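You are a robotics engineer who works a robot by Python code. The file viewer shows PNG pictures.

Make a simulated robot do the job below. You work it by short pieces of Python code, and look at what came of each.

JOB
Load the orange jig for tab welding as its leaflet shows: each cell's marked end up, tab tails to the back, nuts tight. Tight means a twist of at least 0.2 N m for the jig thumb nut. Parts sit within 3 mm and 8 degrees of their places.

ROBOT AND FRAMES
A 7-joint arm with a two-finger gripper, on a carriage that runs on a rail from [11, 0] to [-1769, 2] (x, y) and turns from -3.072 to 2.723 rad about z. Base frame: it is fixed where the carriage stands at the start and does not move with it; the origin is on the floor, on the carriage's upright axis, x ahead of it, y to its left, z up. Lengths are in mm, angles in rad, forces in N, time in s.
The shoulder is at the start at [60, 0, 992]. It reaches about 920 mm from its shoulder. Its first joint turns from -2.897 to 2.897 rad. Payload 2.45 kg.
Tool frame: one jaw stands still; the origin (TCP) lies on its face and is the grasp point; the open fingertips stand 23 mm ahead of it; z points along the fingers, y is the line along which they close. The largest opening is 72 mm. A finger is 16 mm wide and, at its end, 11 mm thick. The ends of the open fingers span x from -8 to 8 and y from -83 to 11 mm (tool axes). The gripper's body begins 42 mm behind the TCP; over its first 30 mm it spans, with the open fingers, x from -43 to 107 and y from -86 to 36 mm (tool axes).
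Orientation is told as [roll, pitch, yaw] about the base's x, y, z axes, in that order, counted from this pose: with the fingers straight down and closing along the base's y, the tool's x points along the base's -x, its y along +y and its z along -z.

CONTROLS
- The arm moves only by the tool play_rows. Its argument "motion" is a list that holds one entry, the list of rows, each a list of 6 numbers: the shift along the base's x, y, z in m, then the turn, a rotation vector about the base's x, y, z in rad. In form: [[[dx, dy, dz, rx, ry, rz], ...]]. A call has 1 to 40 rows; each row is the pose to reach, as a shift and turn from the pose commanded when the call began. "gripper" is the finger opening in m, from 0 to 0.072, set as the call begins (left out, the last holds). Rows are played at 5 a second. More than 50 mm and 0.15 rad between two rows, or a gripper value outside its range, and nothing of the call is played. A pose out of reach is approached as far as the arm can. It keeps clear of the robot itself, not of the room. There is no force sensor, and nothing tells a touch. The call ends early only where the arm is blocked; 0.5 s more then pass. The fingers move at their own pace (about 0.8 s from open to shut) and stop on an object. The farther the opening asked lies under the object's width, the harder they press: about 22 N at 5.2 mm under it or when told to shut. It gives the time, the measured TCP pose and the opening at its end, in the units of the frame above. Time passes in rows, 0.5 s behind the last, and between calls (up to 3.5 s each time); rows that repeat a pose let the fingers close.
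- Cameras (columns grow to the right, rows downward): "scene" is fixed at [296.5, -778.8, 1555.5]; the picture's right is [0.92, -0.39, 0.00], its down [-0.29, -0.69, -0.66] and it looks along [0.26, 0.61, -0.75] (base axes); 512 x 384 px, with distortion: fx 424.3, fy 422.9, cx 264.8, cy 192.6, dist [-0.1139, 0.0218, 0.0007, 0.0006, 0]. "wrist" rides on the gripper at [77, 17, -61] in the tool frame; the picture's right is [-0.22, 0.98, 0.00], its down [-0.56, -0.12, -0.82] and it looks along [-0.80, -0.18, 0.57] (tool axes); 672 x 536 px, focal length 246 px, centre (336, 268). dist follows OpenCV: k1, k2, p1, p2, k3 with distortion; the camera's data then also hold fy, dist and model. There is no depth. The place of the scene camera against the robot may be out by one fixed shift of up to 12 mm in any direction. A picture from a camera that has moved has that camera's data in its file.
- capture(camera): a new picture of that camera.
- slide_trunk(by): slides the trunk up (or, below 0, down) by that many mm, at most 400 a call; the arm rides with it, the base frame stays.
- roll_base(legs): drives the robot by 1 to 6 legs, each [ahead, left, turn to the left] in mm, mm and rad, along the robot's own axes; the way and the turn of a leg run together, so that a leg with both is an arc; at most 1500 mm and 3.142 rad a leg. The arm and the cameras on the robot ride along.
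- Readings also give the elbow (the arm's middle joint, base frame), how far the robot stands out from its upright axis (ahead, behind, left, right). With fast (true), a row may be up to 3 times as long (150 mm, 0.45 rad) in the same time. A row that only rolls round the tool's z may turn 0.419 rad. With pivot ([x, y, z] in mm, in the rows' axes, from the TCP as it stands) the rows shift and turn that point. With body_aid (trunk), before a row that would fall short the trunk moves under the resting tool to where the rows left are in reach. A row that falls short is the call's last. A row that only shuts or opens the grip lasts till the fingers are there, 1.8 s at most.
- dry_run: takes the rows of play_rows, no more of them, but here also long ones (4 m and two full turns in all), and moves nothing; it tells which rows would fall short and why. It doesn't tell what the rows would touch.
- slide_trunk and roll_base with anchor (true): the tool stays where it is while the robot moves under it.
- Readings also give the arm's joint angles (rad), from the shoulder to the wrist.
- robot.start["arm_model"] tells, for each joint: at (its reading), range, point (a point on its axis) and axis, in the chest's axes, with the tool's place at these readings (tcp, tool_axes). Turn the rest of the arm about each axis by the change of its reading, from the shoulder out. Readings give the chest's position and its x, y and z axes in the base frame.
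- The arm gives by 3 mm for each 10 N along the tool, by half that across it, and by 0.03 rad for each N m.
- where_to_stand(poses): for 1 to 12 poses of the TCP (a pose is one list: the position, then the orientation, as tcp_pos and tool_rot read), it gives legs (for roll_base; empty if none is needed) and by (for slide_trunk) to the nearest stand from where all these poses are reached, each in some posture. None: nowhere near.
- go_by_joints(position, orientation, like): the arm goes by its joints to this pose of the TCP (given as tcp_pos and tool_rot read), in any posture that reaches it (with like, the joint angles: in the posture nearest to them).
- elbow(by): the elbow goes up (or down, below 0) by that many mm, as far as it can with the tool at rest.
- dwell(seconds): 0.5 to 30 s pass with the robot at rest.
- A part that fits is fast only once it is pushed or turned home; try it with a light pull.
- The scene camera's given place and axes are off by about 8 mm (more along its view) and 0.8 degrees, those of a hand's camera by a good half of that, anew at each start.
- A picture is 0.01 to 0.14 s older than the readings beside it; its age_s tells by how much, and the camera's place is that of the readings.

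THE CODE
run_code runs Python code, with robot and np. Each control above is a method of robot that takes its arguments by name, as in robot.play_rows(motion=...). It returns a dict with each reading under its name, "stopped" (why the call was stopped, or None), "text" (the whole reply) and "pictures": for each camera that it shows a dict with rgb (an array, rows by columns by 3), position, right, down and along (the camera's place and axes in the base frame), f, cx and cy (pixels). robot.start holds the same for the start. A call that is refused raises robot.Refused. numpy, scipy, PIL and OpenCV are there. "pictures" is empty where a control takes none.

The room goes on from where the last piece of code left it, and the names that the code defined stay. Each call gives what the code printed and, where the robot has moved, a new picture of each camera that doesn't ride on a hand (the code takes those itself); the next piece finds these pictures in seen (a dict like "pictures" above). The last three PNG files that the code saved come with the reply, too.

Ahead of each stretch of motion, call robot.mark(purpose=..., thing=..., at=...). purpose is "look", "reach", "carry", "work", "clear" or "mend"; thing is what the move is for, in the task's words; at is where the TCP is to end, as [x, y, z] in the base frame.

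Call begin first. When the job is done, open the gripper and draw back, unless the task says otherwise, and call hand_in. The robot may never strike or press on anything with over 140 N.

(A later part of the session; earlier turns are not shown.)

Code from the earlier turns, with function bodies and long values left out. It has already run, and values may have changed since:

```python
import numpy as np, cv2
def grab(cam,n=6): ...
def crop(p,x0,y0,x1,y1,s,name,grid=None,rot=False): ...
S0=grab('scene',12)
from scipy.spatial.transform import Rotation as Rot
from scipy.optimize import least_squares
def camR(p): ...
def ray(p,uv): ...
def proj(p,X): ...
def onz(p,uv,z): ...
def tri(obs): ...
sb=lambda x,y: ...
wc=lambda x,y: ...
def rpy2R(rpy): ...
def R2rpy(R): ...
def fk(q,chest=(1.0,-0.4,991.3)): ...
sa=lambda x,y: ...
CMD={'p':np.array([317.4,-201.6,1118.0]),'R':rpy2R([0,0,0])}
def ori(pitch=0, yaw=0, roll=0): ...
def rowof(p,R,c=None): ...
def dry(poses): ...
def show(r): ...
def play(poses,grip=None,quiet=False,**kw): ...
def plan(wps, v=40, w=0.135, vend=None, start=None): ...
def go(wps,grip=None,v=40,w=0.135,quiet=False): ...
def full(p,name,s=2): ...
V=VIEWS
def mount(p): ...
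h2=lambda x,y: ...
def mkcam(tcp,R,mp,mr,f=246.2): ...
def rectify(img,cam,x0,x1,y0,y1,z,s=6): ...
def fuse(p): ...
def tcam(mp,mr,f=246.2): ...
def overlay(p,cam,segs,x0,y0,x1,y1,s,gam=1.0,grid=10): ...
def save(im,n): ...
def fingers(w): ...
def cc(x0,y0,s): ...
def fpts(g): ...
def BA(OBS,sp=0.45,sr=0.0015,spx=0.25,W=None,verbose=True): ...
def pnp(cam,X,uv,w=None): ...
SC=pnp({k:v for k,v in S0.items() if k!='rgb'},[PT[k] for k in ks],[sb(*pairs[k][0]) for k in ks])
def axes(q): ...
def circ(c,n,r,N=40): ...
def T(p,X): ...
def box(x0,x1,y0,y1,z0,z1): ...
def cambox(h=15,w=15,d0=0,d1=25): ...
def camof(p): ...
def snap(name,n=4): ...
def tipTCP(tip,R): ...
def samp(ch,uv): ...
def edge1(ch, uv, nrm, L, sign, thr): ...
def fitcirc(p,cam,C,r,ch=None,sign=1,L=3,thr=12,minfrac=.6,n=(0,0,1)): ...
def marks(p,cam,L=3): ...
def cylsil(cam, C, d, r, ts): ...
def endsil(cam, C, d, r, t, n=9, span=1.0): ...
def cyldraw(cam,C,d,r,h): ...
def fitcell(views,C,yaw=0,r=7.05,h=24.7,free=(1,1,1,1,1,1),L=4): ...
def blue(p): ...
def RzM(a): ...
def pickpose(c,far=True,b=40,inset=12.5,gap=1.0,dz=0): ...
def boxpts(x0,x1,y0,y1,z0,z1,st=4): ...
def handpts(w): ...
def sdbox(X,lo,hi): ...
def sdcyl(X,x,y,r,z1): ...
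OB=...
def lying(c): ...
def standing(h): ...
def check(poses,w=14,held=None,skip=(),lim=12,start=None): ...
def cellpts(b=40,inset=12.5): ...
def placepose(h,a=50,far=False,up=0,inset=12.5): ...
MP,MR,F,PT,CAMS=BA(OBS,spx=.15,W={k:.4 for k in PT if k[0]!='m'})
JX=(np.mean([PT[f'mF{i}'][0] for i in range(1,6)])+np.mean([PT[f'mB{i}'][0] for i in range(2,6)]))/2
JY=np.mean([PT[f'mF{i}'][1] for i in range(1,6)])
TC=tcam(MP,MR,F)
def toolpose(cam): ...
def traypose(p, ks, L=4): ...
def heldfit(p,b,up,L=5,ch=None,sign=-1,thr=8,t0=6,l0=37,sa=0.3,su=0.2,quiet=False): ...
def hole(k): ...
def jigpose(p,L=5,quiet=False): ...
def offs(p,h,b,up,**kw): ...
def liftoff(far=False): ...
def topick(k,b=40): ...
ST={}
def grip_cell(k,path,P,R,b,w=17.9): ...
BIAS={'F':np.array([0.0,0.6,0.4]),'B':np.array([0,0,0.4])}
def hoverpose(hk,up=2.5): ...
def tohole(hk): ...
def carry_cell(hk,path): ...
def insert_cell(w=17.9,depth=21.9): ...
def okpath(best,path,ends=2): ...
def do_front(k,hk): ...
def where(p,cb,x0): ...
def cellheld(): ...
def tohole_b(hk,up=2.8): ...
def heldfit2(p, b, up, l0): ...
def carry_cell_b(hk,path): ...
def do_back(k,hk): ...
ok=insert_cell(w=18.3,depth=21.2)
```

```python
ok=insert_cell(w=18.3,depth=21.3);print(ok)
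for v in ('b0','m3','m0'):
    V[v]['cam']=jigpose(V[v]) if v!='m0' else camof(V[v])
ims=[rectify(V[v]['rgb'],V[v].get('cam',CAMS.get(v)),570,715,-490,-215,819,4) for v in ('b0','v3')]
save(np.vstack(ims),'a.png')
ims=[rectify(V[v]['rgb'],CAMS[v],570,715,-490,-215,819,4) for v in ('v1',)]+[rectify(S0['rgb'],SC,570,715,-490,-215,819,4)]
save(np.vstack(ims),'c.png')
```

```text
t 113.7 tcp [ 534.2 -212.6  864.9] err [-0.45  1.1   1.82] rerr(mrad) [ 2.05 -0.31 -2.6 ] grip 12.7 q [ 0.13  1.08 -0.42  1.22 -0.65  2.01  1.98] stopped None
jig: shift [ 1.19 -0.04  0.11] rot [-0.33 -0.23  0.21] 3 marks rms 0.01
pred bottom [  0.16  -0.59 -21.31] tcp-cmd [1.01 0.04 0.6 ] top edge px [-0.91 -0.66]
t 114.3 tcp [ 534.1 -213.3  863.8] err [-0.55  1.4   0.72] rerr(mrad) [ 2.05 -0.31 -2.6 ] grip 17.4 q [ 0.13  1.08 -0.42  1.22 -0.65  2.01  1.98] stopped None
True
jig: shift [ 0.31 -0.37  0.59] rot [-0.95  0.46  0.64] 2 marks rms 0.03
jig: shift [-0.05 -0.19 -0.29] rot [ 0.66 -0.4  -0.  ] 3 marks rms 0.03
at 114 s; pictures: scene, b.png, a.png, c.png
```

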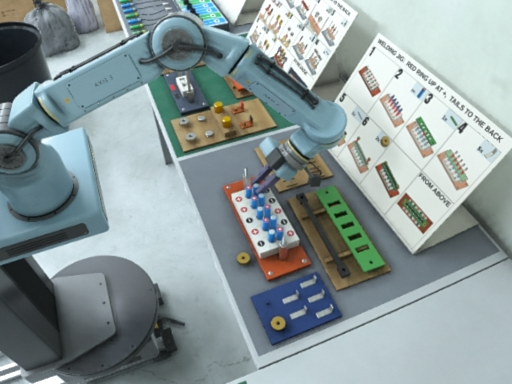

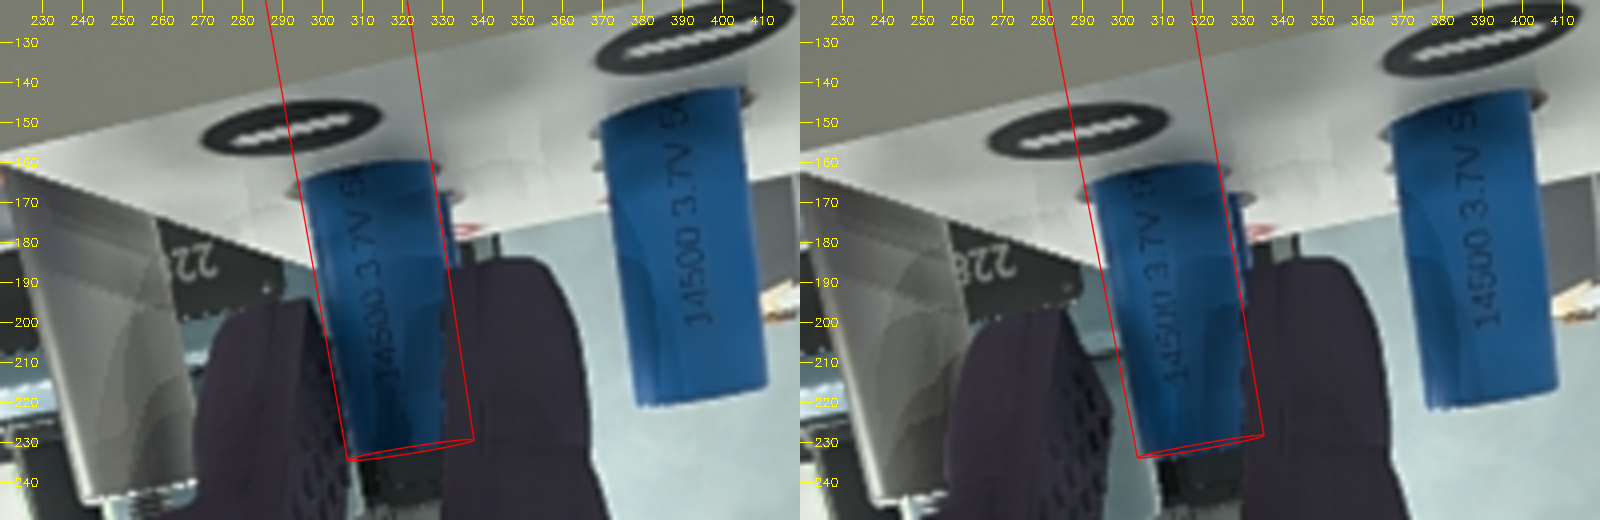

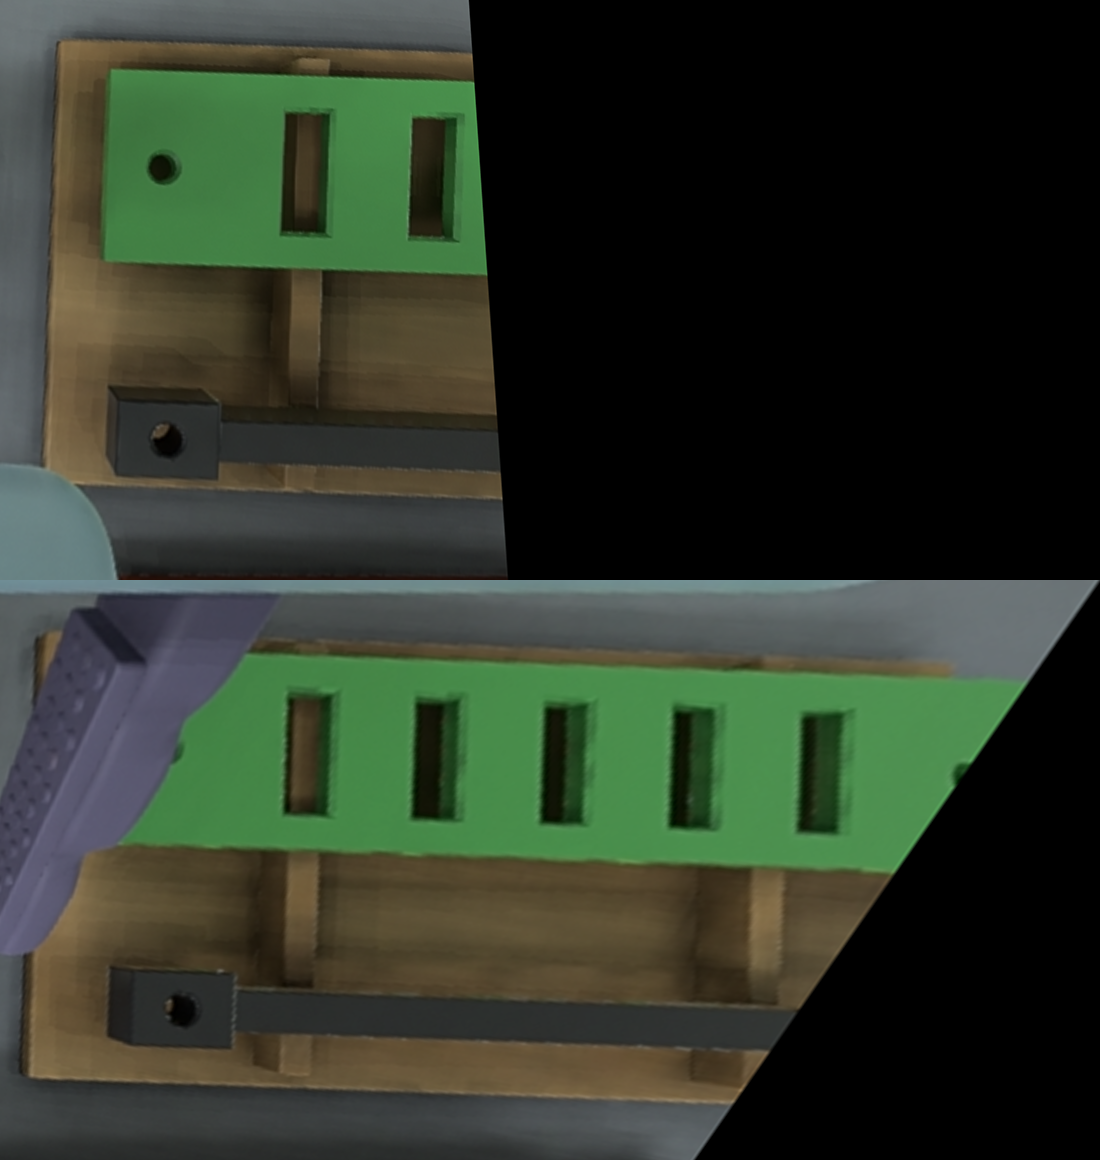

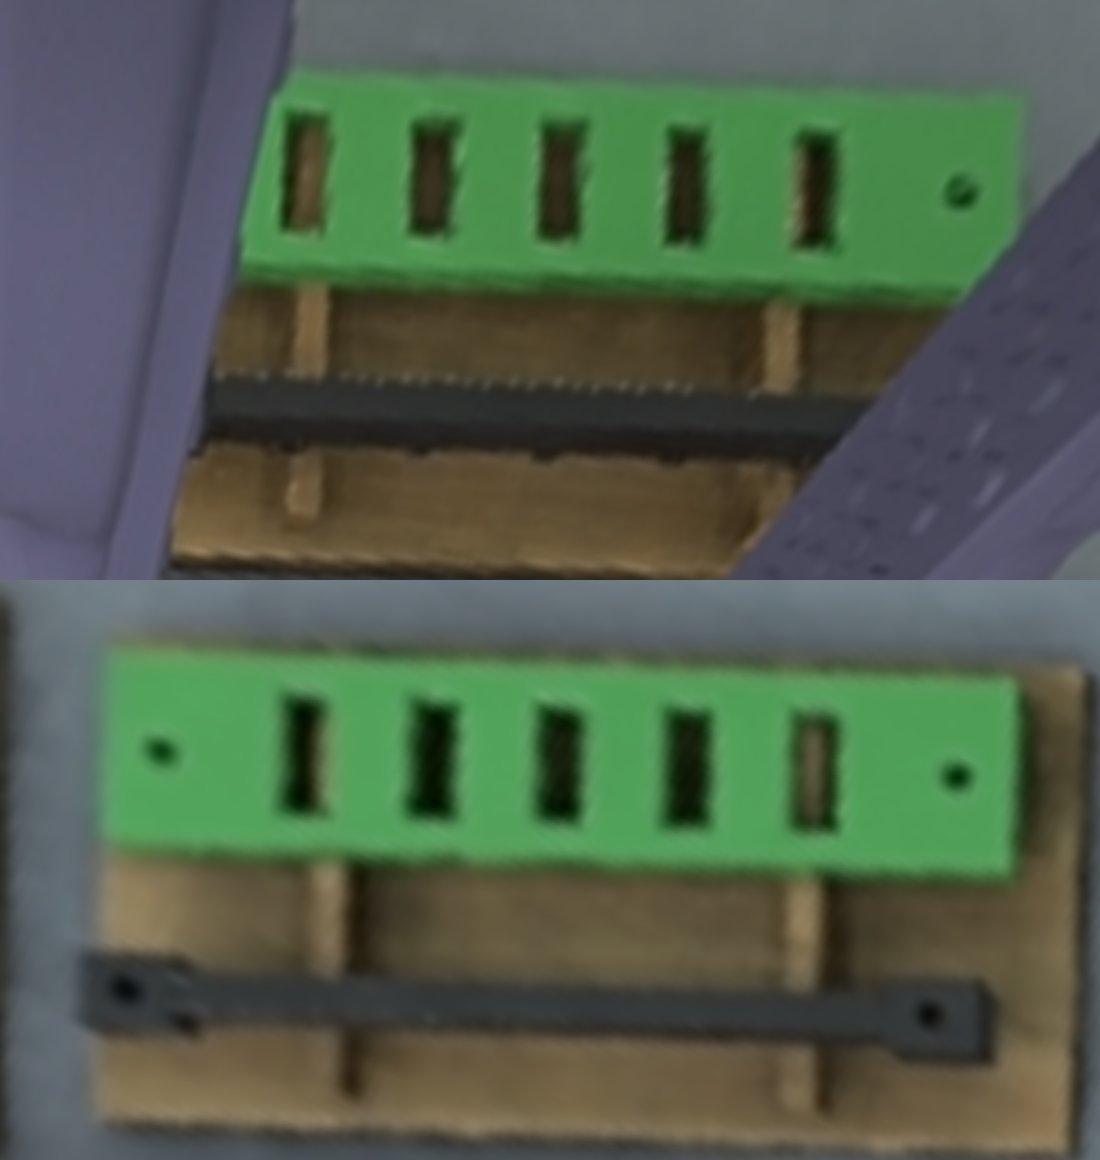

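```python
def fitedges(views,fn,x0,sig,L=4,thr=6,iters=3,fs=.35,verbose=True):
    # views: list of (cam, channel); fn(x,cam)-> X (n,3), tangent (n,3), outward (n,3); the channel falls outward
    x=np.array(x0,float);x0=x.copy();sig=np.array(sig,float);fr=sig>0
    for it in range(iters):
        E=[]
        for cam,ch,*mk in views:
            X,Tn,O=fn(x,cam);u=proj(cam,X);tg=proj(cam,X+Tn*.5)-u;n=np.c_[tg[:,1],-tg[:,0]];n/=np.linalg.norm(n,axis=1)[:,None]
            n*=np.sign(np.sum(n*(proj(cam,X+O*.5)-u),1))[:,None]
            off,ok=edge1(ch,u,n,L if it==0 else 2,-1,thr);ok&=((X-cam['position'])@cam['along']>10)
            if mk and mk[0] is not None: ok&=samp(mk[0].astype(float),u)<.1
            E.append((u+off[:,None]*n,n,ok))
        def f(y):
            z=x0.copy();z[fr]=y
            return np.concatenate([np.sum((proj(v[0],fn(z,v[0])[0])-e)*n,1)[ok] for v,(e,n,ok) in zip(views,E)]+[(y-x0[fr])/sig[fr]*.3])
        s=least_squares(f,x[fr],loss='cauchy',f_scale=fs,x_scale=sig[fr]);x[fr]=s.x
    if verbose: print('fit',np.array2string(x,precision=4),'n',[int(e[2].sum()) for e in E],'med %.2f'%np.median(np.abs(s.fun)))
    return x
def handmask(p):
    m=np.zeros(p['rgb'].shape[:2],np.uint8);w=p['grip']
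    for X in (boxpts(-8.5,8.5,-0.5,14,0,23.5),boxpts(-9,9,-0.5,17,-45,2),boxpts(-8.5,8.5,-w-14,-w+.3,0,23.5),boxpts(-9,9,-w-19,-w+.3,-45,2)):
        cv2.fillConvexPoly(m,cv2.convexHull(proj(TC,X).round().astype(np.int32)),1)
    cv2.fillConvexPoly(m,np.array([[-5,420],[45,358],[430,326],[458,350],[505,535],[-5,535]],np.int32),1)
    return cv2.dilate(m,np.ones((3,3),np.uint8))
def green(p):
    a=p['rgb'].astype(float);return a[...,1]-.6*a[...,0]-.4*a[...,2]
def seg(a,b,n):
    t=(np.arange(n)+.5)/n;a=np.array(a,float);b=np.array(b,float);return a+np.outer(t,b-a),np.tile((b-a)/np.linalg.norm(b-a),(n,1))
def boxedges(c,R,hx,hy,th,cam,nx=8,ny=30):
    # outline of a plate (top centre c, axes R): top edge where the side is hidden, bottom edge where it shows
    X=[];Tn=[];O=[];cl=R.T@(cam['position']-c)
    for ax,h,h2,n in ((0,hx,hy,ny),(1,hy,hx,nx)):
        for s in (1,-1):
            z=-th if s*cl[ax]>h else 0
            a=np.zeros(3);b=np.zeros(3);a[ax]=b[ax]=s*h;a[1-ax]=-h2+1;b[1-ax]=h2-1;a[2]=b[2]=z
            x,t=seg(a,b,n);o=np.zeros(3);o[ax]=s;X.append(x);Tn.append(t);O.append(np.tile(o,(n,1)))
    return np.vstack(X)@R.T+c,np.vstack(Tn)@R.T,np.vstack(O)@R.T
def lidfn(x,cam): return boxedges(x[:3],RzM(x[3]),x[4],x[5],x[6],cam)
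for v in ('gB5','m4','m1','m2','v4','v5'): V[v]['cam']=camof(V[v])
for v in CAMS: V[v]['cam']=CAMS[v]
vs=['v1','v2','v3','b0','m3','m1','m4','v4']
LID=fitedges([(V[v]['cam'],green(V[v]),handmask(V[v])) for v in vs],lidfn,[670,-355,819.3,-.033,24,114,5],[2,2,2,.02,1,2,2],L=4)
def liddraw(c,R,hx=24,hy=114,th=5,wx=16,wy=6.3,hs=99.5):
    S=box(-hx,hx,-hy,hy,-th,0)+[circ([0,s*hs,0],[0,0,1],4.2) for s in (1,-1)]+[box(-wx,wx,32*i-wy,32*i+wy,0,0)[0] for i in range(-2,3)]
    return [s@R.T+c for s in S]
save(overlay(V['m3'],V['m3']['cam'],liddraw(LID[:3],RzM(LID[3]),*LID[4:7]),440,150,672,340,6),'a.png')
save(overlay(V['v3'],V['v3']['cam'],liddraw(LID[:3],RzM(LID[3]),*LID[4:7]),0,240,250,350,6),'b.png')
save(overlay(V['b0'],V['b0']['cam'],liddraw(LID[:3],RzM(LID[3]),*LID[4:7]),420,70,672,250,6),'c.png')
```

```text
fit [ 669.6933 -355.1598  819.8703   -0.0354   23.9557  113.6906    4.4078] n [46, 30, 49, 33, 28, 8, 25, 20] med 0.14
at 114 s; pictures: a.png, b.png, c.png
```

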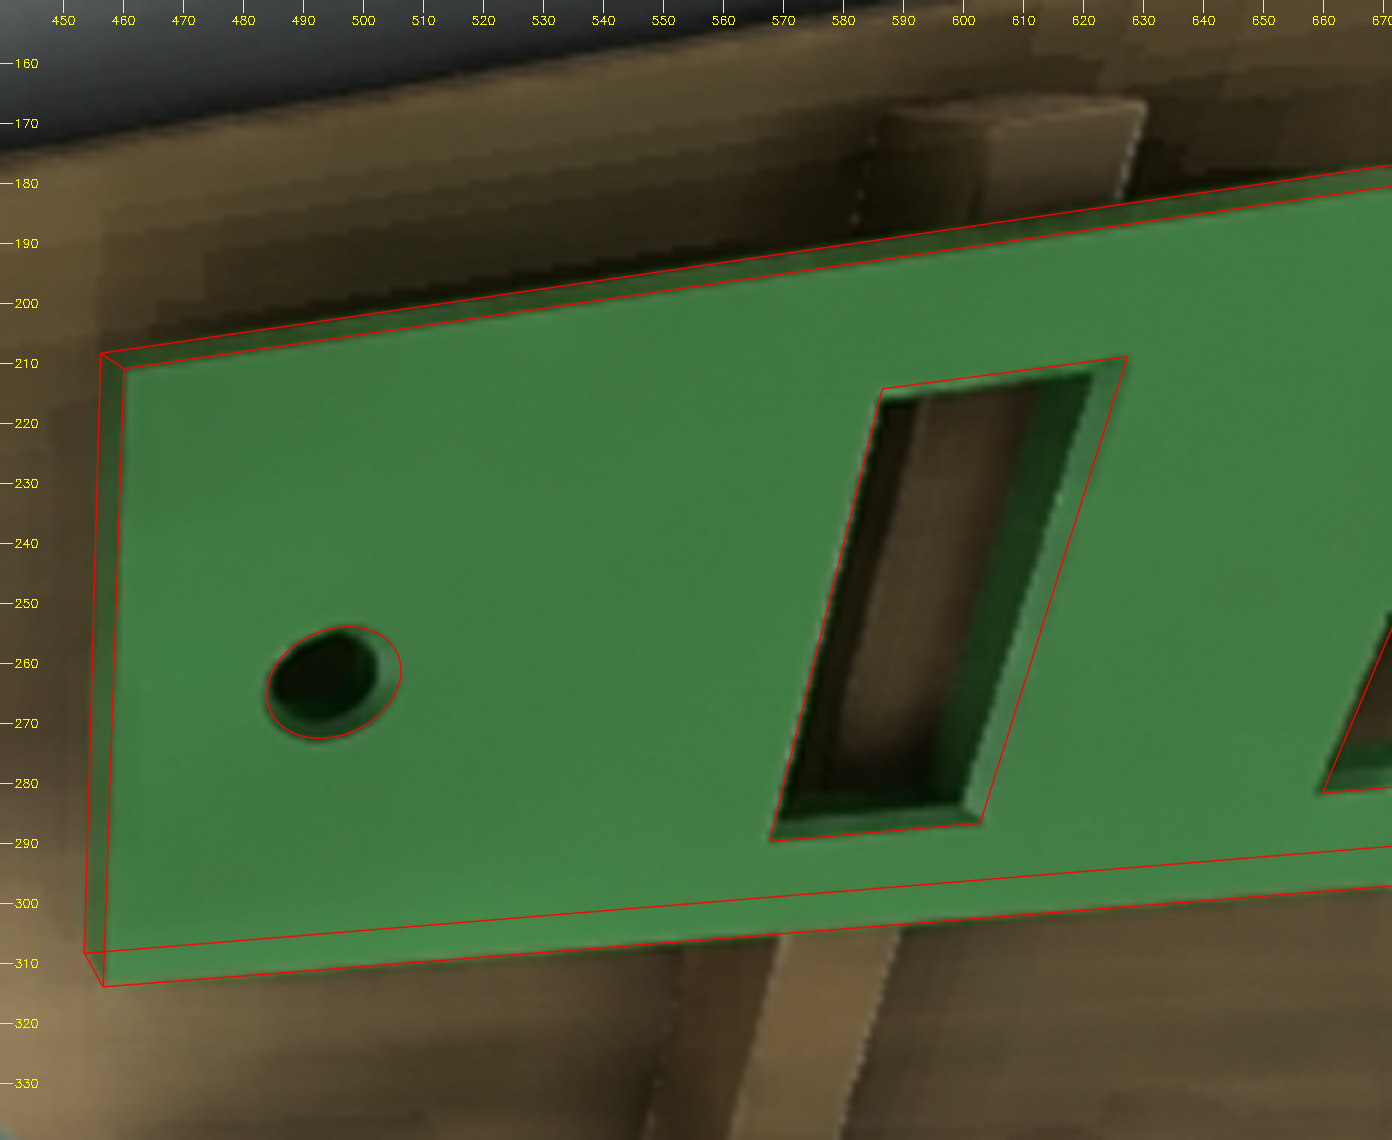

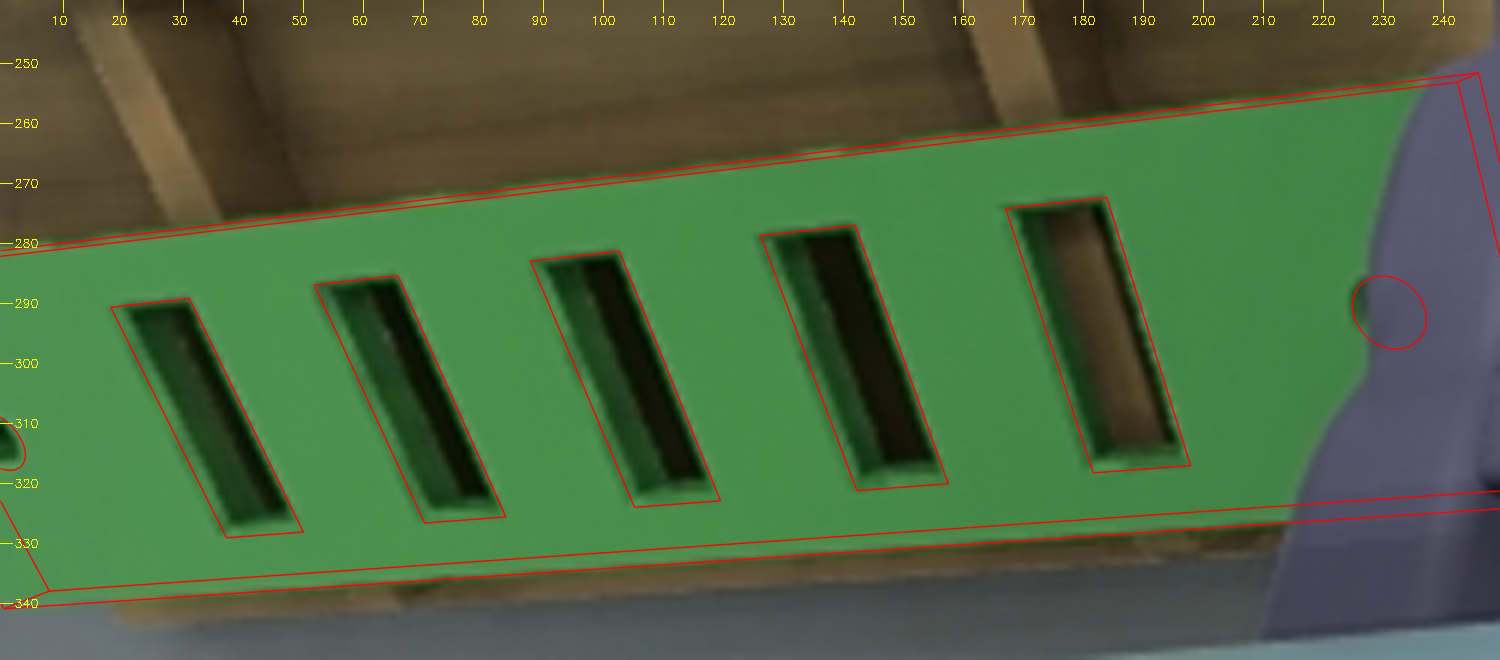

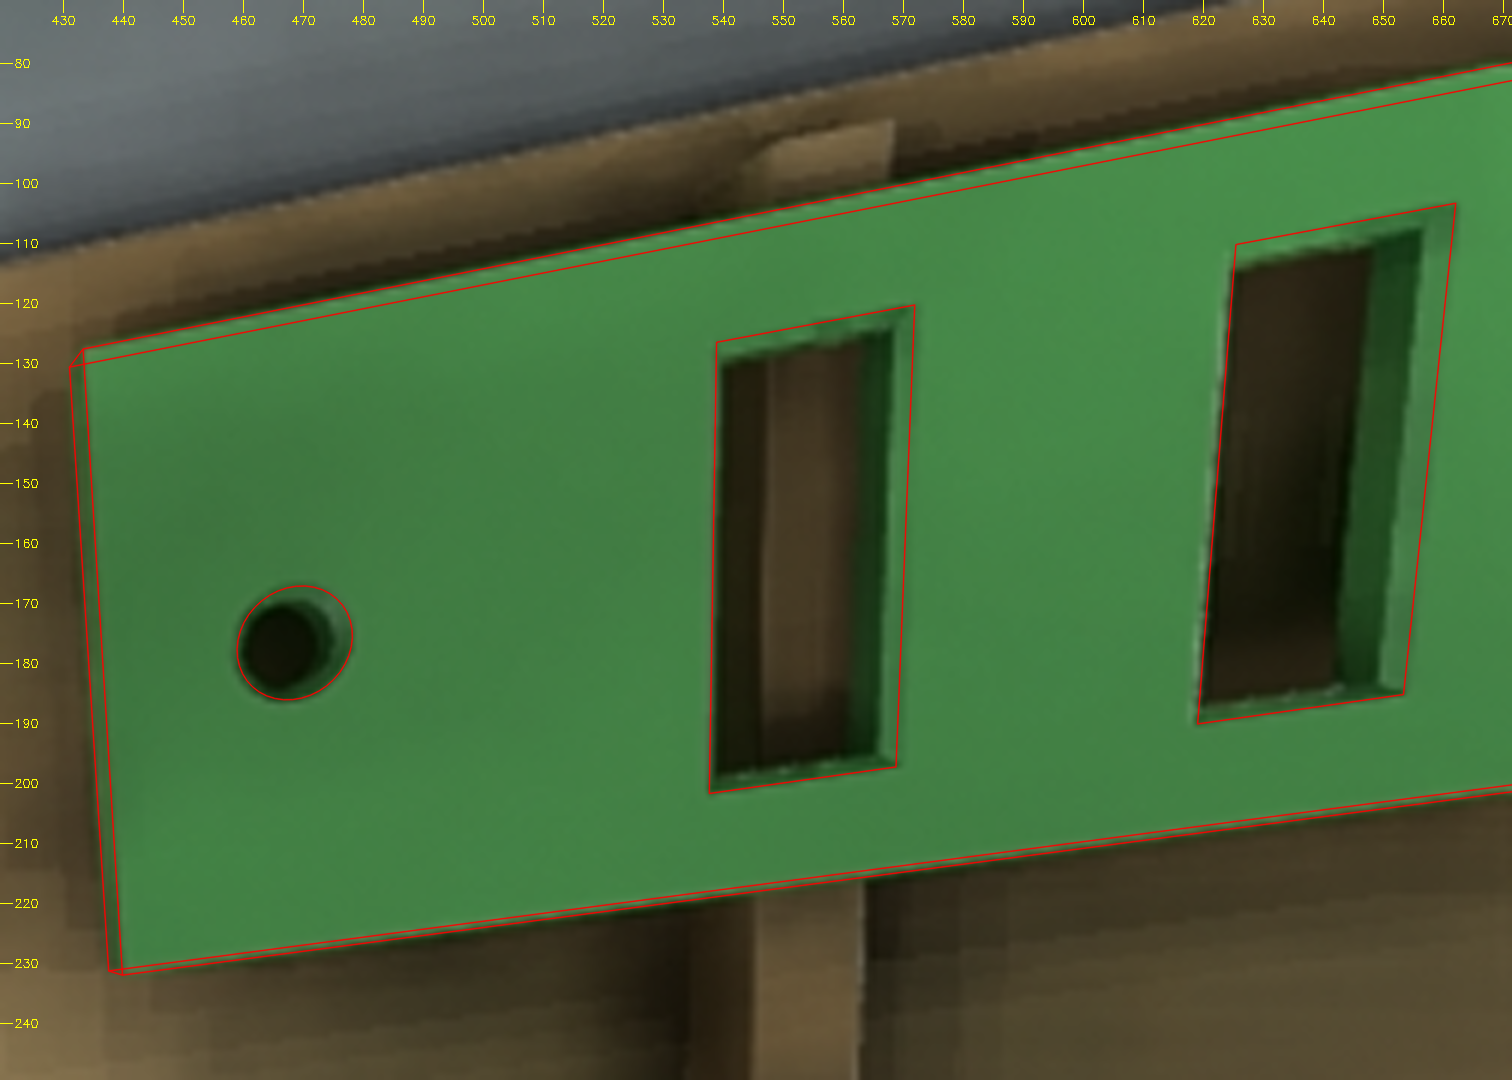

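```python
def ori2(yaw_rad): return RzM(yaw_rad)@ori(0,-90)
Rl=ori2(LID[3]);Pl=tipTCP(np.r_[LID[:2],810.0]+Rl[:,1]*(24+1.3),Rl)
path=plan([liftoff(True),((600,-262,915),ori(28,-160)),((670,-330,900),ori(6,-112)),(Pl+[0,0,24],Rl)],v=42,w=.14)
path0=path[:2];path1=path[2:]
best=check(path0,w=18.3,lim=10);best=check(path1+[(Pl,Rl)],w=56,lim=12,start=path0[-1])
dry(path+[(Pl,Rl)])
```

```text
rows 2 near: {'fixed/sB1': (1.4, 1), 'moving/sB1': (2.8, 1), 'fixed/sB2': (5.4, 1), 'moving/stud1': (6.4, 1), 'fixed/sF1': (9.5, 1)}
rows 14 near: {'fixed/lid': (-2.3, 14), 'moving/lid': (0.7, 14), 'moving/bar': (3.5, 14), 'fixed/table': (10.0, 14), 'moving/table': (10.0, 14)}
every row is in reach
at 114 s; pictures: scene
```

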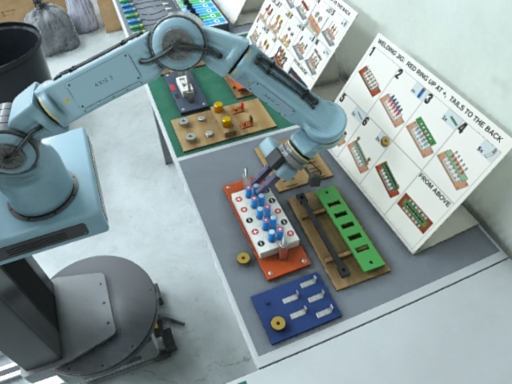

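```python
robot.mark(purpose='reach',thing='green plate',at=list(Pl))
r=play(path[:3]);p=snap('l0',2)
r=play(path[3:],grip=56)
p=snap('l1');cam=camof(p)
L2=fitedges([(cam,green(p),handmask(p))],lidfn,LID,[2,2,0,.02,0,0,0],L=5)
save(overlay(p,cam,liddraw(L2[:3],RzM(L2[3]),*L2[4:7]),0,0,672,400,2,grid=0),'a.png')
S=grab('scene',6);crop(S,215,160,320,290,8,'b.png')
```

```text
t 115.4 tcp [ 577.1 -235.4  909.5] err [ 0.66 -0.02  1.17] rerr(mrad) [-0.2  -0.47 -1.26] grip 17.4 q [ 0.19  1.04 -0.38  1.05 -0.67  2.06  1.78] stopped None
t 118.3 tcp [ 693.9 -354.1  857.5] err [-1.08  1.96  0.5 ] rerr(mrad) [-4.    0.15 -3.76] grip 55.7 q [ 0.52  1.29  0.02  0.47 -0.52  1.64  0.61] stopped None
fit [ 669.4632 -355.9126  819.8703   -0.0336   23.9557  113.6906    4.4078] n [33] med 0.10
at 118 s; pictures: scene, a.png, b.png
```

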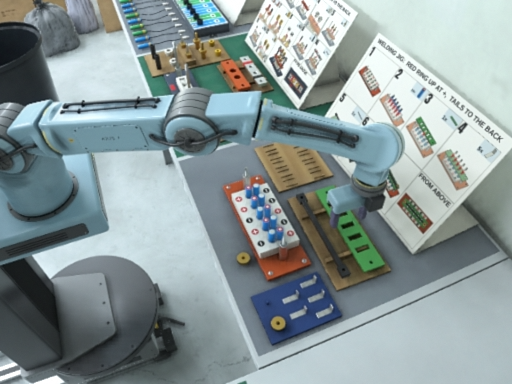

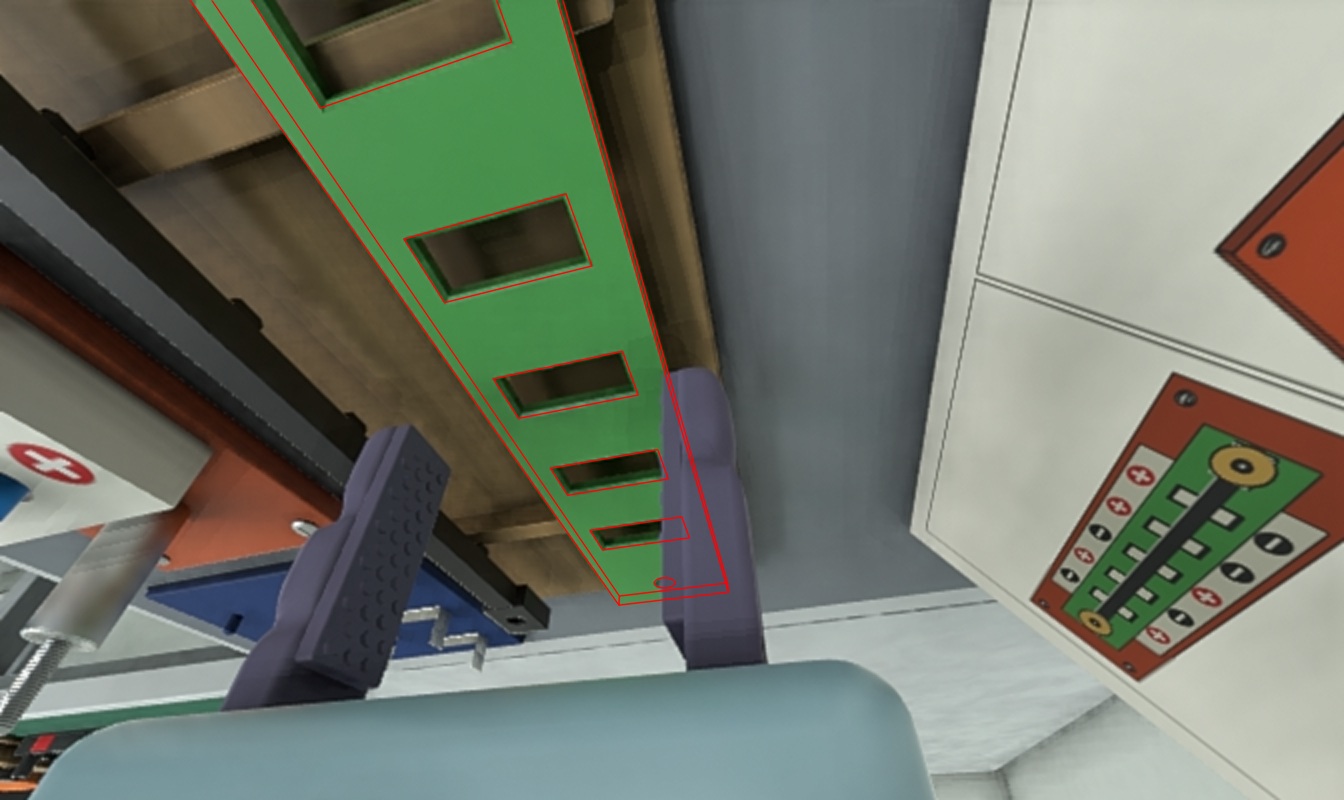

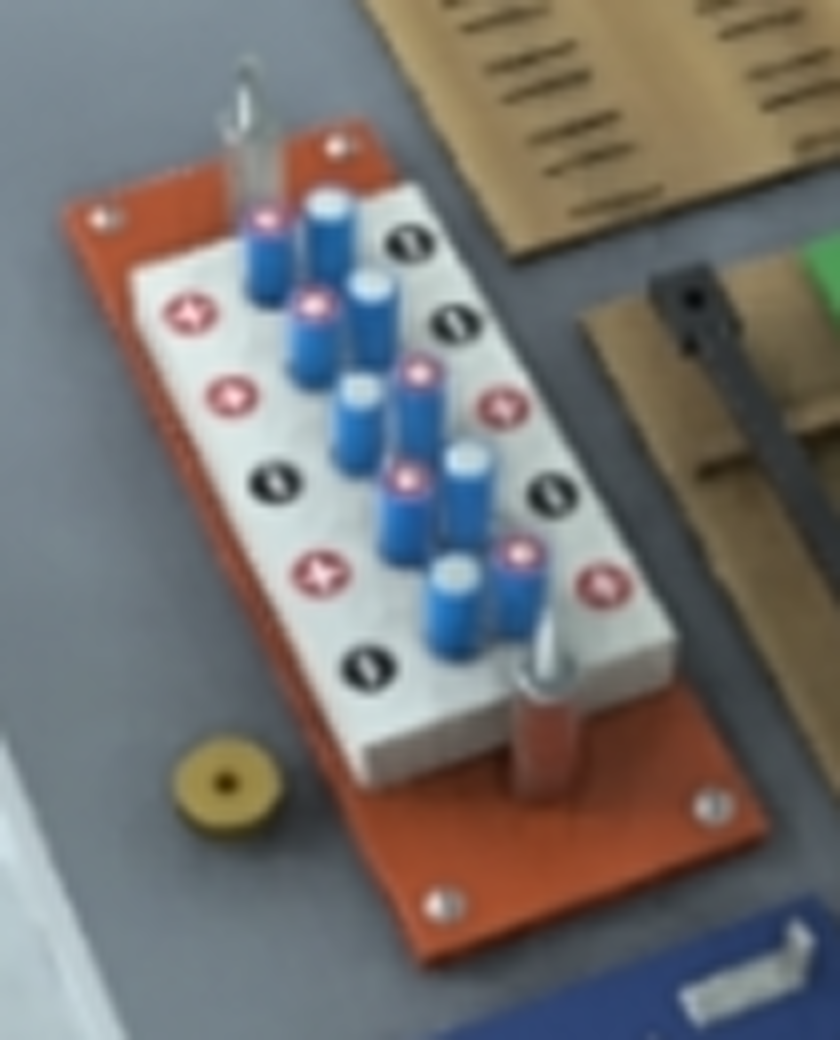

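```python
Pl2=Pl+[-0.1,-0.4,0]
r=play([(Pl2+[0,0,15],Rl),(Pl2+[0,0,5],Rl),(Pl2,Rl)])
r=play([(Pl2-Rl[:,1]*1.2,Rl)],grip=38)
p=snap('l2');cam=camof(p)
def lidwin(c,R,cam):
    # the near edges of the windows (top face ends there, nothing green behind)
    X=[];Tn=[];O=[];cl=R.T@(cam['position']-c)
    for i in range(-2,3):
        s=np.sign(cl[1]-32*i)
        if abs(cl[1]-32*i)<25: continue
        x,t=seg([-12,32*i+s*6.3,0],[12,32*i+s*6.3,0],8);X.append(x);Tn.append(t);O.append(np.tile([0,-s,0],(8,1)))
    return np.vstack(X)@R.T+c,np.vstack(Tn)@R.T,np.vstack(O)@R.T
def lid6(x,cam):
    R=Rot.from_rotvec(x[3:6]).as_matrix()@RL0
    a=boxedges(x[:3],R,23.96,113.7,4.6,cam,ny=50);b=lidwin(x[:3],R,cam)
    return [np.vstack([i,j]) for i,j in zip(a,b)]
RL0=p['R'].T@RzM(LID[3]);x0=np.r_[p['R'].T@(LID[:3]-p['tcp']),0,0,0];print(x0)
LH=fitedges([(TC,green(p),handmask(p))],lid6,x0,[2,2,1,.02,.02,.02],L=5)
RLH=Rot.from_rotvec(LH[3:6]).as_matrix()@RL0
save(overlay(p,TC,liddraw(LH[:3],RLH,23.96,113.7,4.6),60,0,420,340,3),'a.png')
```

```text
t 119.3 tcp [ 695.1 -355.8  833.6] err [0.22 0.66 0.6 ] rerr(mrad) [-4.    0.15 -3.76] grip 55.7 q [ 0.52  1.33  0.03  0.48 -0.5   1.59  0.63] stopped None
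t 119.9 tcp [ 693.5 -356.5  833.8] err [-0.18 -0.09  0.8 ] rerr(mrad) [-4.    0.15 -3.76] grip 47.6 q [ 0.52  1.32  0.03  0.5  -0.5   1.58  0.64] stopped None
[  0.48 -23.86  13.3    0.     0.     0.  ]
fit [ -0.786  -24.9769  13.5391  -0.0125  -0.0056  -0.0041] n [77] med 0.09
at 120 s; pictures: scene, a.png
```

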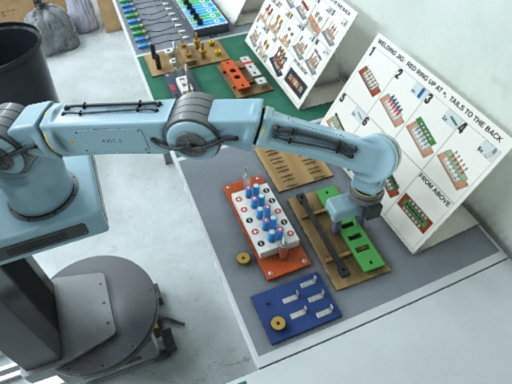

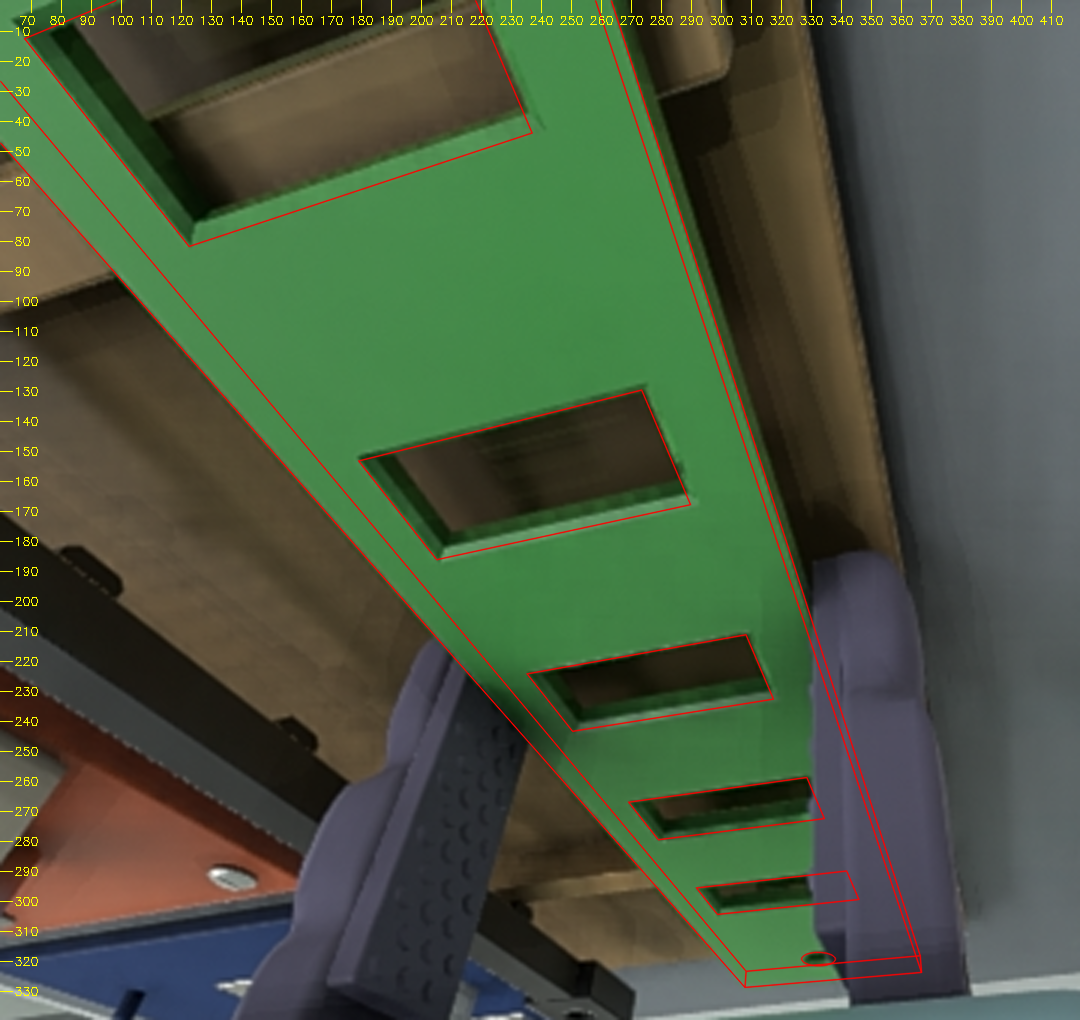

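```python
def lidwin(c,R,cam,ch=0.9):
    X=[];Tn=[];O=[];cl=R.T@(cam['position']-c)
    for i in range(-2,3):
        dy=cl[1]-32*i;s=np.sign(dy)
        if abs(dy)>12:
            k=ch if cl[2]>abs(dy)-6.3 else 0
            x,t=seg([-12,32*i+s*(6.3-k),-k],[12,32*i+s*(6.3-k),-k],10);X.append(x);Tn.append(t);O.append(np.tile([0,-s,0],(10,1)))
        s=np.sign(cl[0]);k=ch if cl[2]>abs(cl[0])-16 else 0
        x,t=seg([s*(16-k),32*i-3.5,-k],[s*(16-k),32*i+3.5,-k],4);X.append(x);Tn.append(t);O.append(np.tile([-s,0,0],(4,1)))
    return np.vstack(X)@R.T+c,np.vstack(Tn)@R.T,np.vstack(O)@R.T
def lid6(x,cam):
    R=Rot.from_rotvec(x[3:6]).as_matrix()@RL0
    a=boxedges(x[:3],R,23.96,113.7,0,cam,ny=50);b=lidwin(x[:3],R,cam)
    return [np.vstack([i,j]) for i,j in zip(a,b)]
def gch(p): return p['rgb'][...,1].astype(float)-0.4*p['rgb'][...,0]
LH=fitedges([(TC,gch(p),handmask(p))],lid6,x0,[2,2,1,.02,.02,.02],L=4,thr=3)
LH=fitedges([(TC,gch(p),handmask(p))],lid6,x0,[2,2,.5,.003,.003,.02],L=4,thr=3)
RLH=Rot.from_rotvec(LH[3:6]).as_matrix()@RL0;print(Rot.from_matrix(RLH@(ori(0,-90)).astype(float)).as_rotvec()*1e3)
save(overlay(p,TC,liddraw(LH[:3],RLH,23.96,113.7,4.6),60,0,420,340,3),'a.png')
```

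```text
Traceback (most recent call last):
  File "code53", line 17, in <module>
    LH=fitedges([(TC,gch(p),handmask(p))],lid6,x0,[2,2,1,.02,.02,.02],L=4,thr=3)
  File "code49", line 16, in fitedges
    s=least_squares(f,x[fr],loss='cauchy',f_scale=fs,x_scale=sig[fr]);x[fr]=s.x
  File "code49", line 15, in f
    return np.concatenate([np.sum((proj(v[0],fn(z,v[0])[0])-e)*n,1)[ok] for v,(e,n,ok) in zip(views,E)]+[(y-x0[fr])/sig[fr]*.3])
                                   ~~~~~~~~~~~~~~~~~~~~~~~~^~
ValueError: operands could not be broadcast together with shapes (186,2) (176,2)
at 120 s; pictures: none, as the robot has not moved
```

```python
def lidwin(c,R,cam,ch=0.9):
    X=[];Tn=[];O=[];cl=R.T@(cam['position']-c)
    for i in range(-2,3):
        dy=cl[1]-32*i;s=1
        if i<2:
            k=ch if i==1 else 0
            x,t=seg([-12,32*i+s*(6.3-k),-k],[12,32*i+s*(6.3-k),-k],10);X.append(x);Tn.append(t);O.append(np.tile([0,-s,0],(10,1)))
        k=ch
        x,t=seg([s*(16-k),32*i-3.5,-k],[s*(16-k),32*i+3.5,-k],4);X.append(x);Tn.append(t);O.append(np.tile([-s,0,0],(4,1)))
    return np.vstack(X)@R.T+c,np.vstack(Tn)@R.T,np.vstack(O)@R.T
LH=fitedges([(TC,gch(p),handmask(p))],lid6,x0,[2,2,1,.02,.02,.02],L=4,thr=3)
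LH=fitedges([(TC,gch(p),handmask(p))],lid6,x0,[2,2,.5,.003,.003,.02],L=4,thr=3)
RLH=Rot.from_rotvec(LH[3:6]).as_matrix()@RL0;print(Rot.from_matrix(ori(0,-90)@RLH).as_rotvec()*1e3)
save(overlay(p,TC,liddraw(LH[:3],RLH,23.96,113.7,4.6),60,0,420,340,3),'a.png')
```

```text
fit [  0.1227 -23.9824  12.6516  -0.0026   0.0006   0.0009] n [93] med 0.08
fit [  0.0898 -23.9932  12.6969  -0.0012   0.0002   0.0007] n [93] med 0.08
[ 2.81 -1.37  1.64]
at 120 s; pictures: a.png
```

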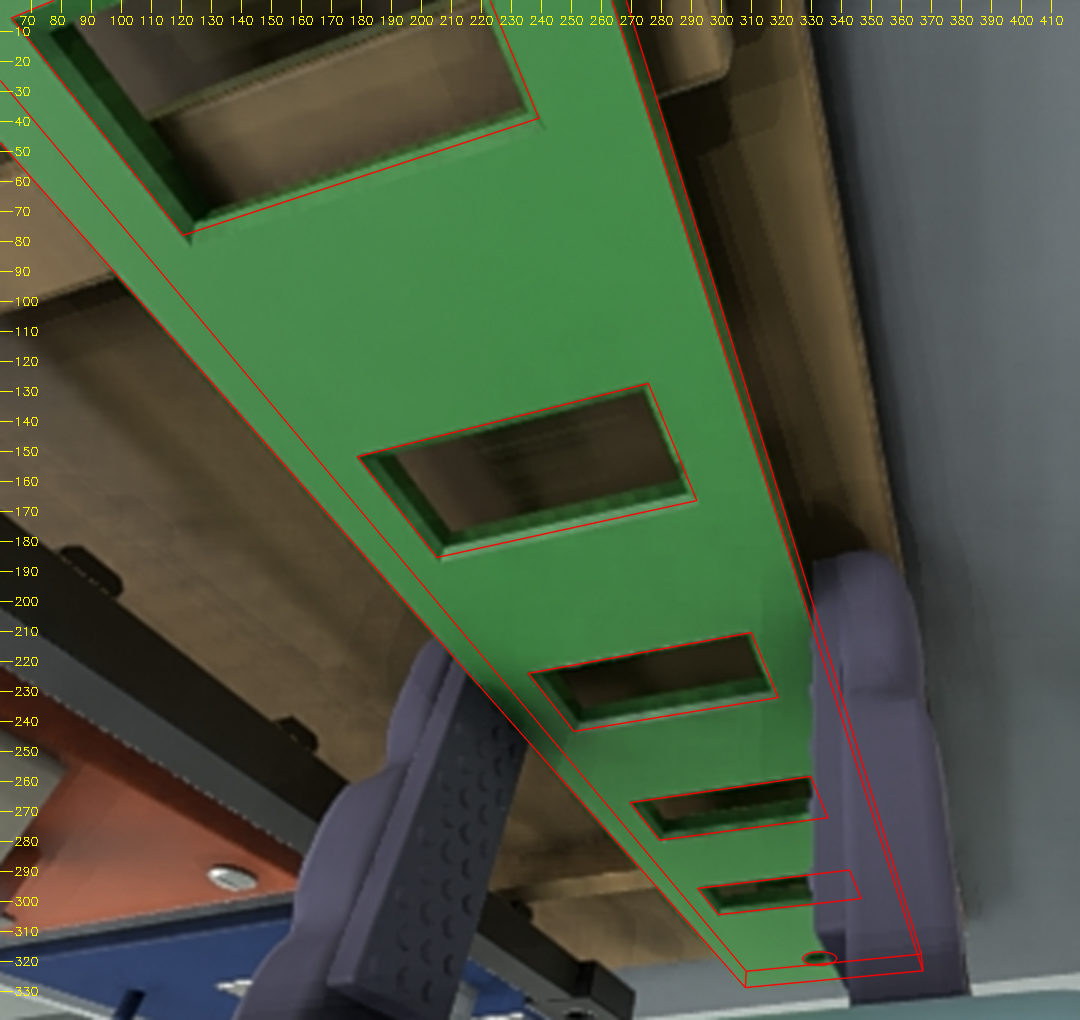

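```python
JYAW=-0.0019
def partpose(Cw,Rw,Ct,Rt):
    R=Rw@Rt.T; return np.array(Cw)-R@Ct,R
STUD=[np.array([JX+.19*s,JY+99.45*s,885.3]) for s in (1,-1)]
Ph,Rh=partpose([JX,JY,885.3+4+5],RzM(JYAW),LH[:3],RLH)
Rh=ori2(JYAW-0.0012)
Ph=np.array([JX,JY,894.3])-Rh@LH[:3]-[0.3,0.2,0.3]
OB.pop('lid')
lidpts=boxpts(-24,24,-114,114,-5,0)@RLH.T+LH[:3]
P=CMD['p'].copy()
path=plan([(P+[-4,0,30],Rl),((640,-325,918),ori2(-.02)),((560,-280,928),Rh),(Ph+[0,0,12],Rh)],v=34)+[(Ph+[0,0,4],Rh),(Ph,Rh)]
best=check(path,w=48,held=lidpts,lim=15)
robot.mark(purpose='carry',thing='green plate',at=list(Ph-[0,0,29]))
r=play(path)
p=snap('l3');cam=jigpose(p);p['cam']=cam;t,R=toolpose(cam)
def lidstate(p,cam):
    t,R=toolpose(cam);C=t+R@LH[:3];Rw=R@RLH
    print('tcp-cmd',t-CMD['p'],'centre',C-[JX,JY,0],'rot',Rot.from_matrix(Rw).as_rotvec()*1e3)
    e=[C+Rw@[0,99.45*s,-5]-st for s,st in zip((1,-1),STUD)];print('hole-stud',e[0],e[1]);return e
e=lidstate(p,cam)
segs=[s@R.T+t for s in liddraw(LH[:3],RLH,23.96,113.7,4.6)]+[(circ(PT[k],[0,0,1],7.2),(0,255,255)) for k in PT if k[0]=='m']+[(circ(s,[0,0,1],3),(255,255,0)) for s in STUD]
save(overlay(p,cam,segs,0,0,460,360,3),'a.png')
```

```text
rows 10 near: {'held/stud2': (2.7, 10), 'held/stud1': (3.3, 10), 'moving/bar': (12.1, 1)}
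t 122.3 tcp [ 532.9 -271.6  908.3] err [-0.97 -0.76  1.6 ] rerr(mrad) [-2.98  3.02 -4.11] grip 47.6 q [ 0.59  0.68  0.11  1.65 -0.35  0.95  0.89] stopped None
jig: shift [0.82 0.33 0.31] rot [0.16 0.92 0.03] 4 marks rms 0.06
tcp-cmd [ 0.54 -0.26  0.71] centre [  0.21  -0.38 894.77] rot [ 2.06  0.97 -5.09]
hole-stud [ 0.52 -0.37  4.67] [-0.11 -0.37  4.26]
at 122 s; pictures: scene, a.png
```

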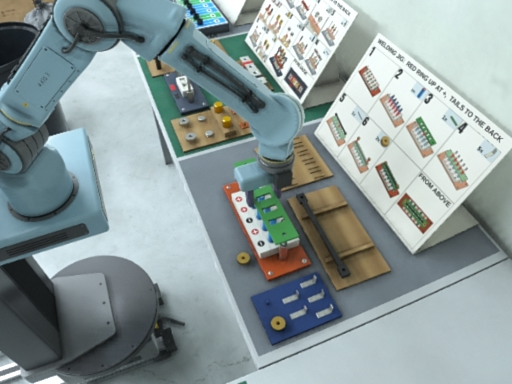

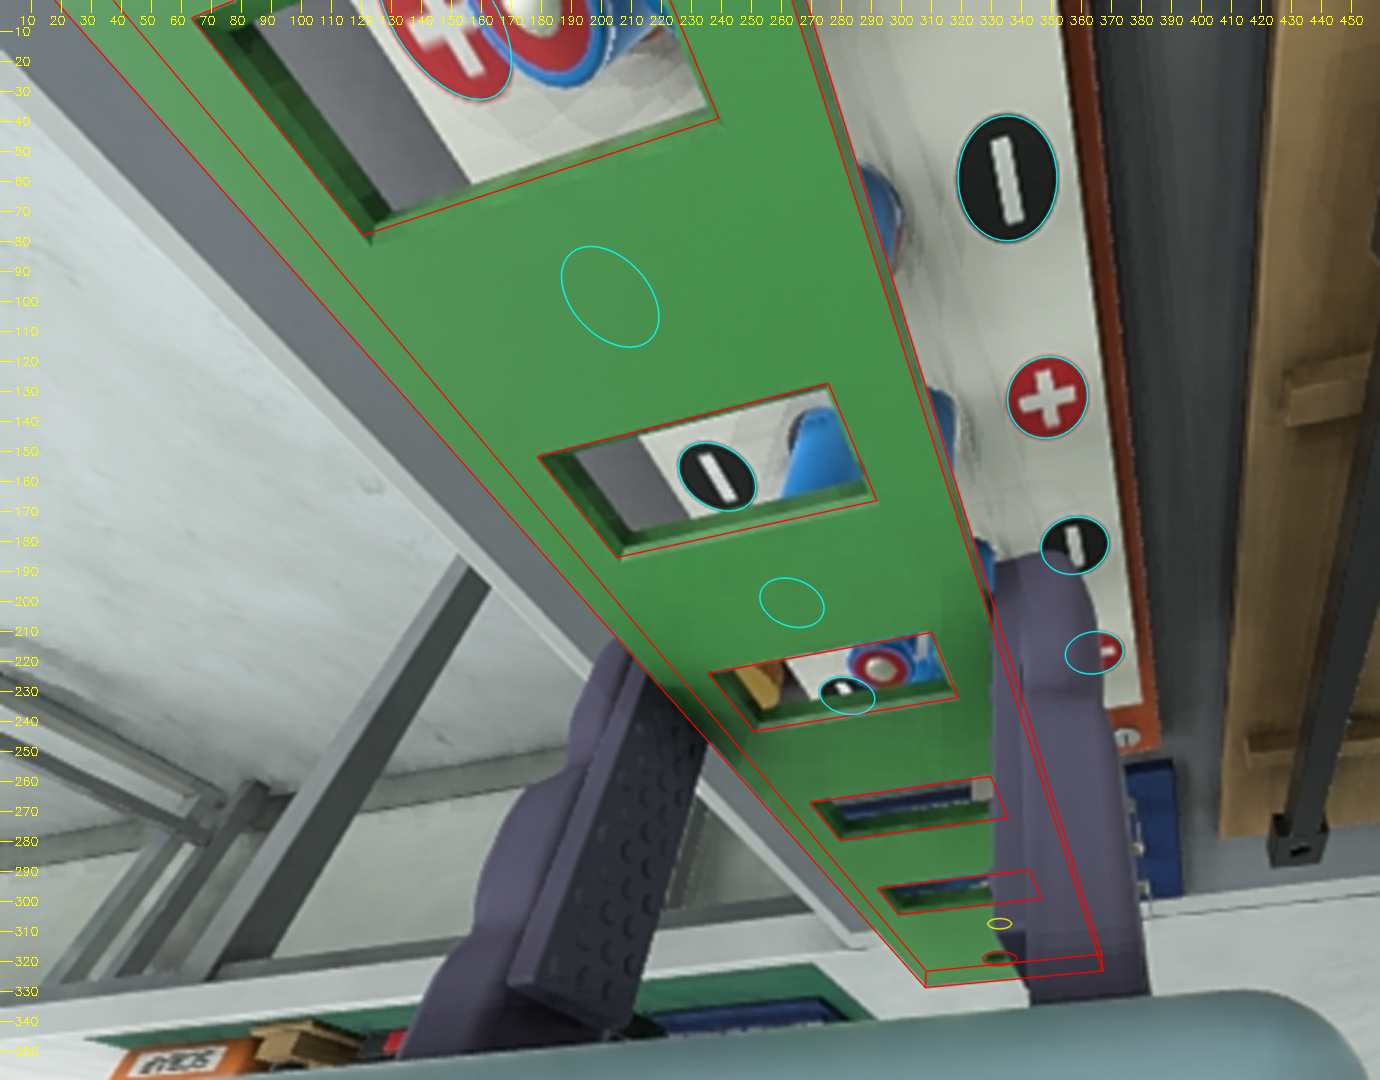

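```python
def studdraw(cam,s):
    return cyldraw(cam,np.r_[s[:2],872.4],[0,0,1],3,12.9)+cyldraw(cam,np.r_[s[:2],852],[0,0,1],8,7.5)
V['l1']['cam']=camof(V['l1']);V['l0']['cam']=jigpose(V['l0'])
rows=[]
for si,vl in ((0,('v7','hB1','v2','hB5')),(1,('hF5','hB5','v2','l1'))):
    ims=[]
    for v in vl:
        cam=V[v]['cam'];u=proj(cam,np.r_[STUD[si][:2],869])[0];x0=int(np.clip(u[0]-25,0,672-50));y0=int(np.clip(u[1]-45,0,536-90))
        ims.append(overlay(V[v],cam,studdraw(cam,STUD[si]),x0,y0,x0+50,y0+90,7,grid=0))
    rows.append(np.hstack(ims))
save(np.vstack(rows),'a.png');full(V['l0'],'b.png')
```

```text
jig: shift [ 0.69 -0.07 -0.42] rot [ 0.57 -0.52 -0.58] 5 marks rms 0.04
at 122 s; pictures: a.png, b.png
```

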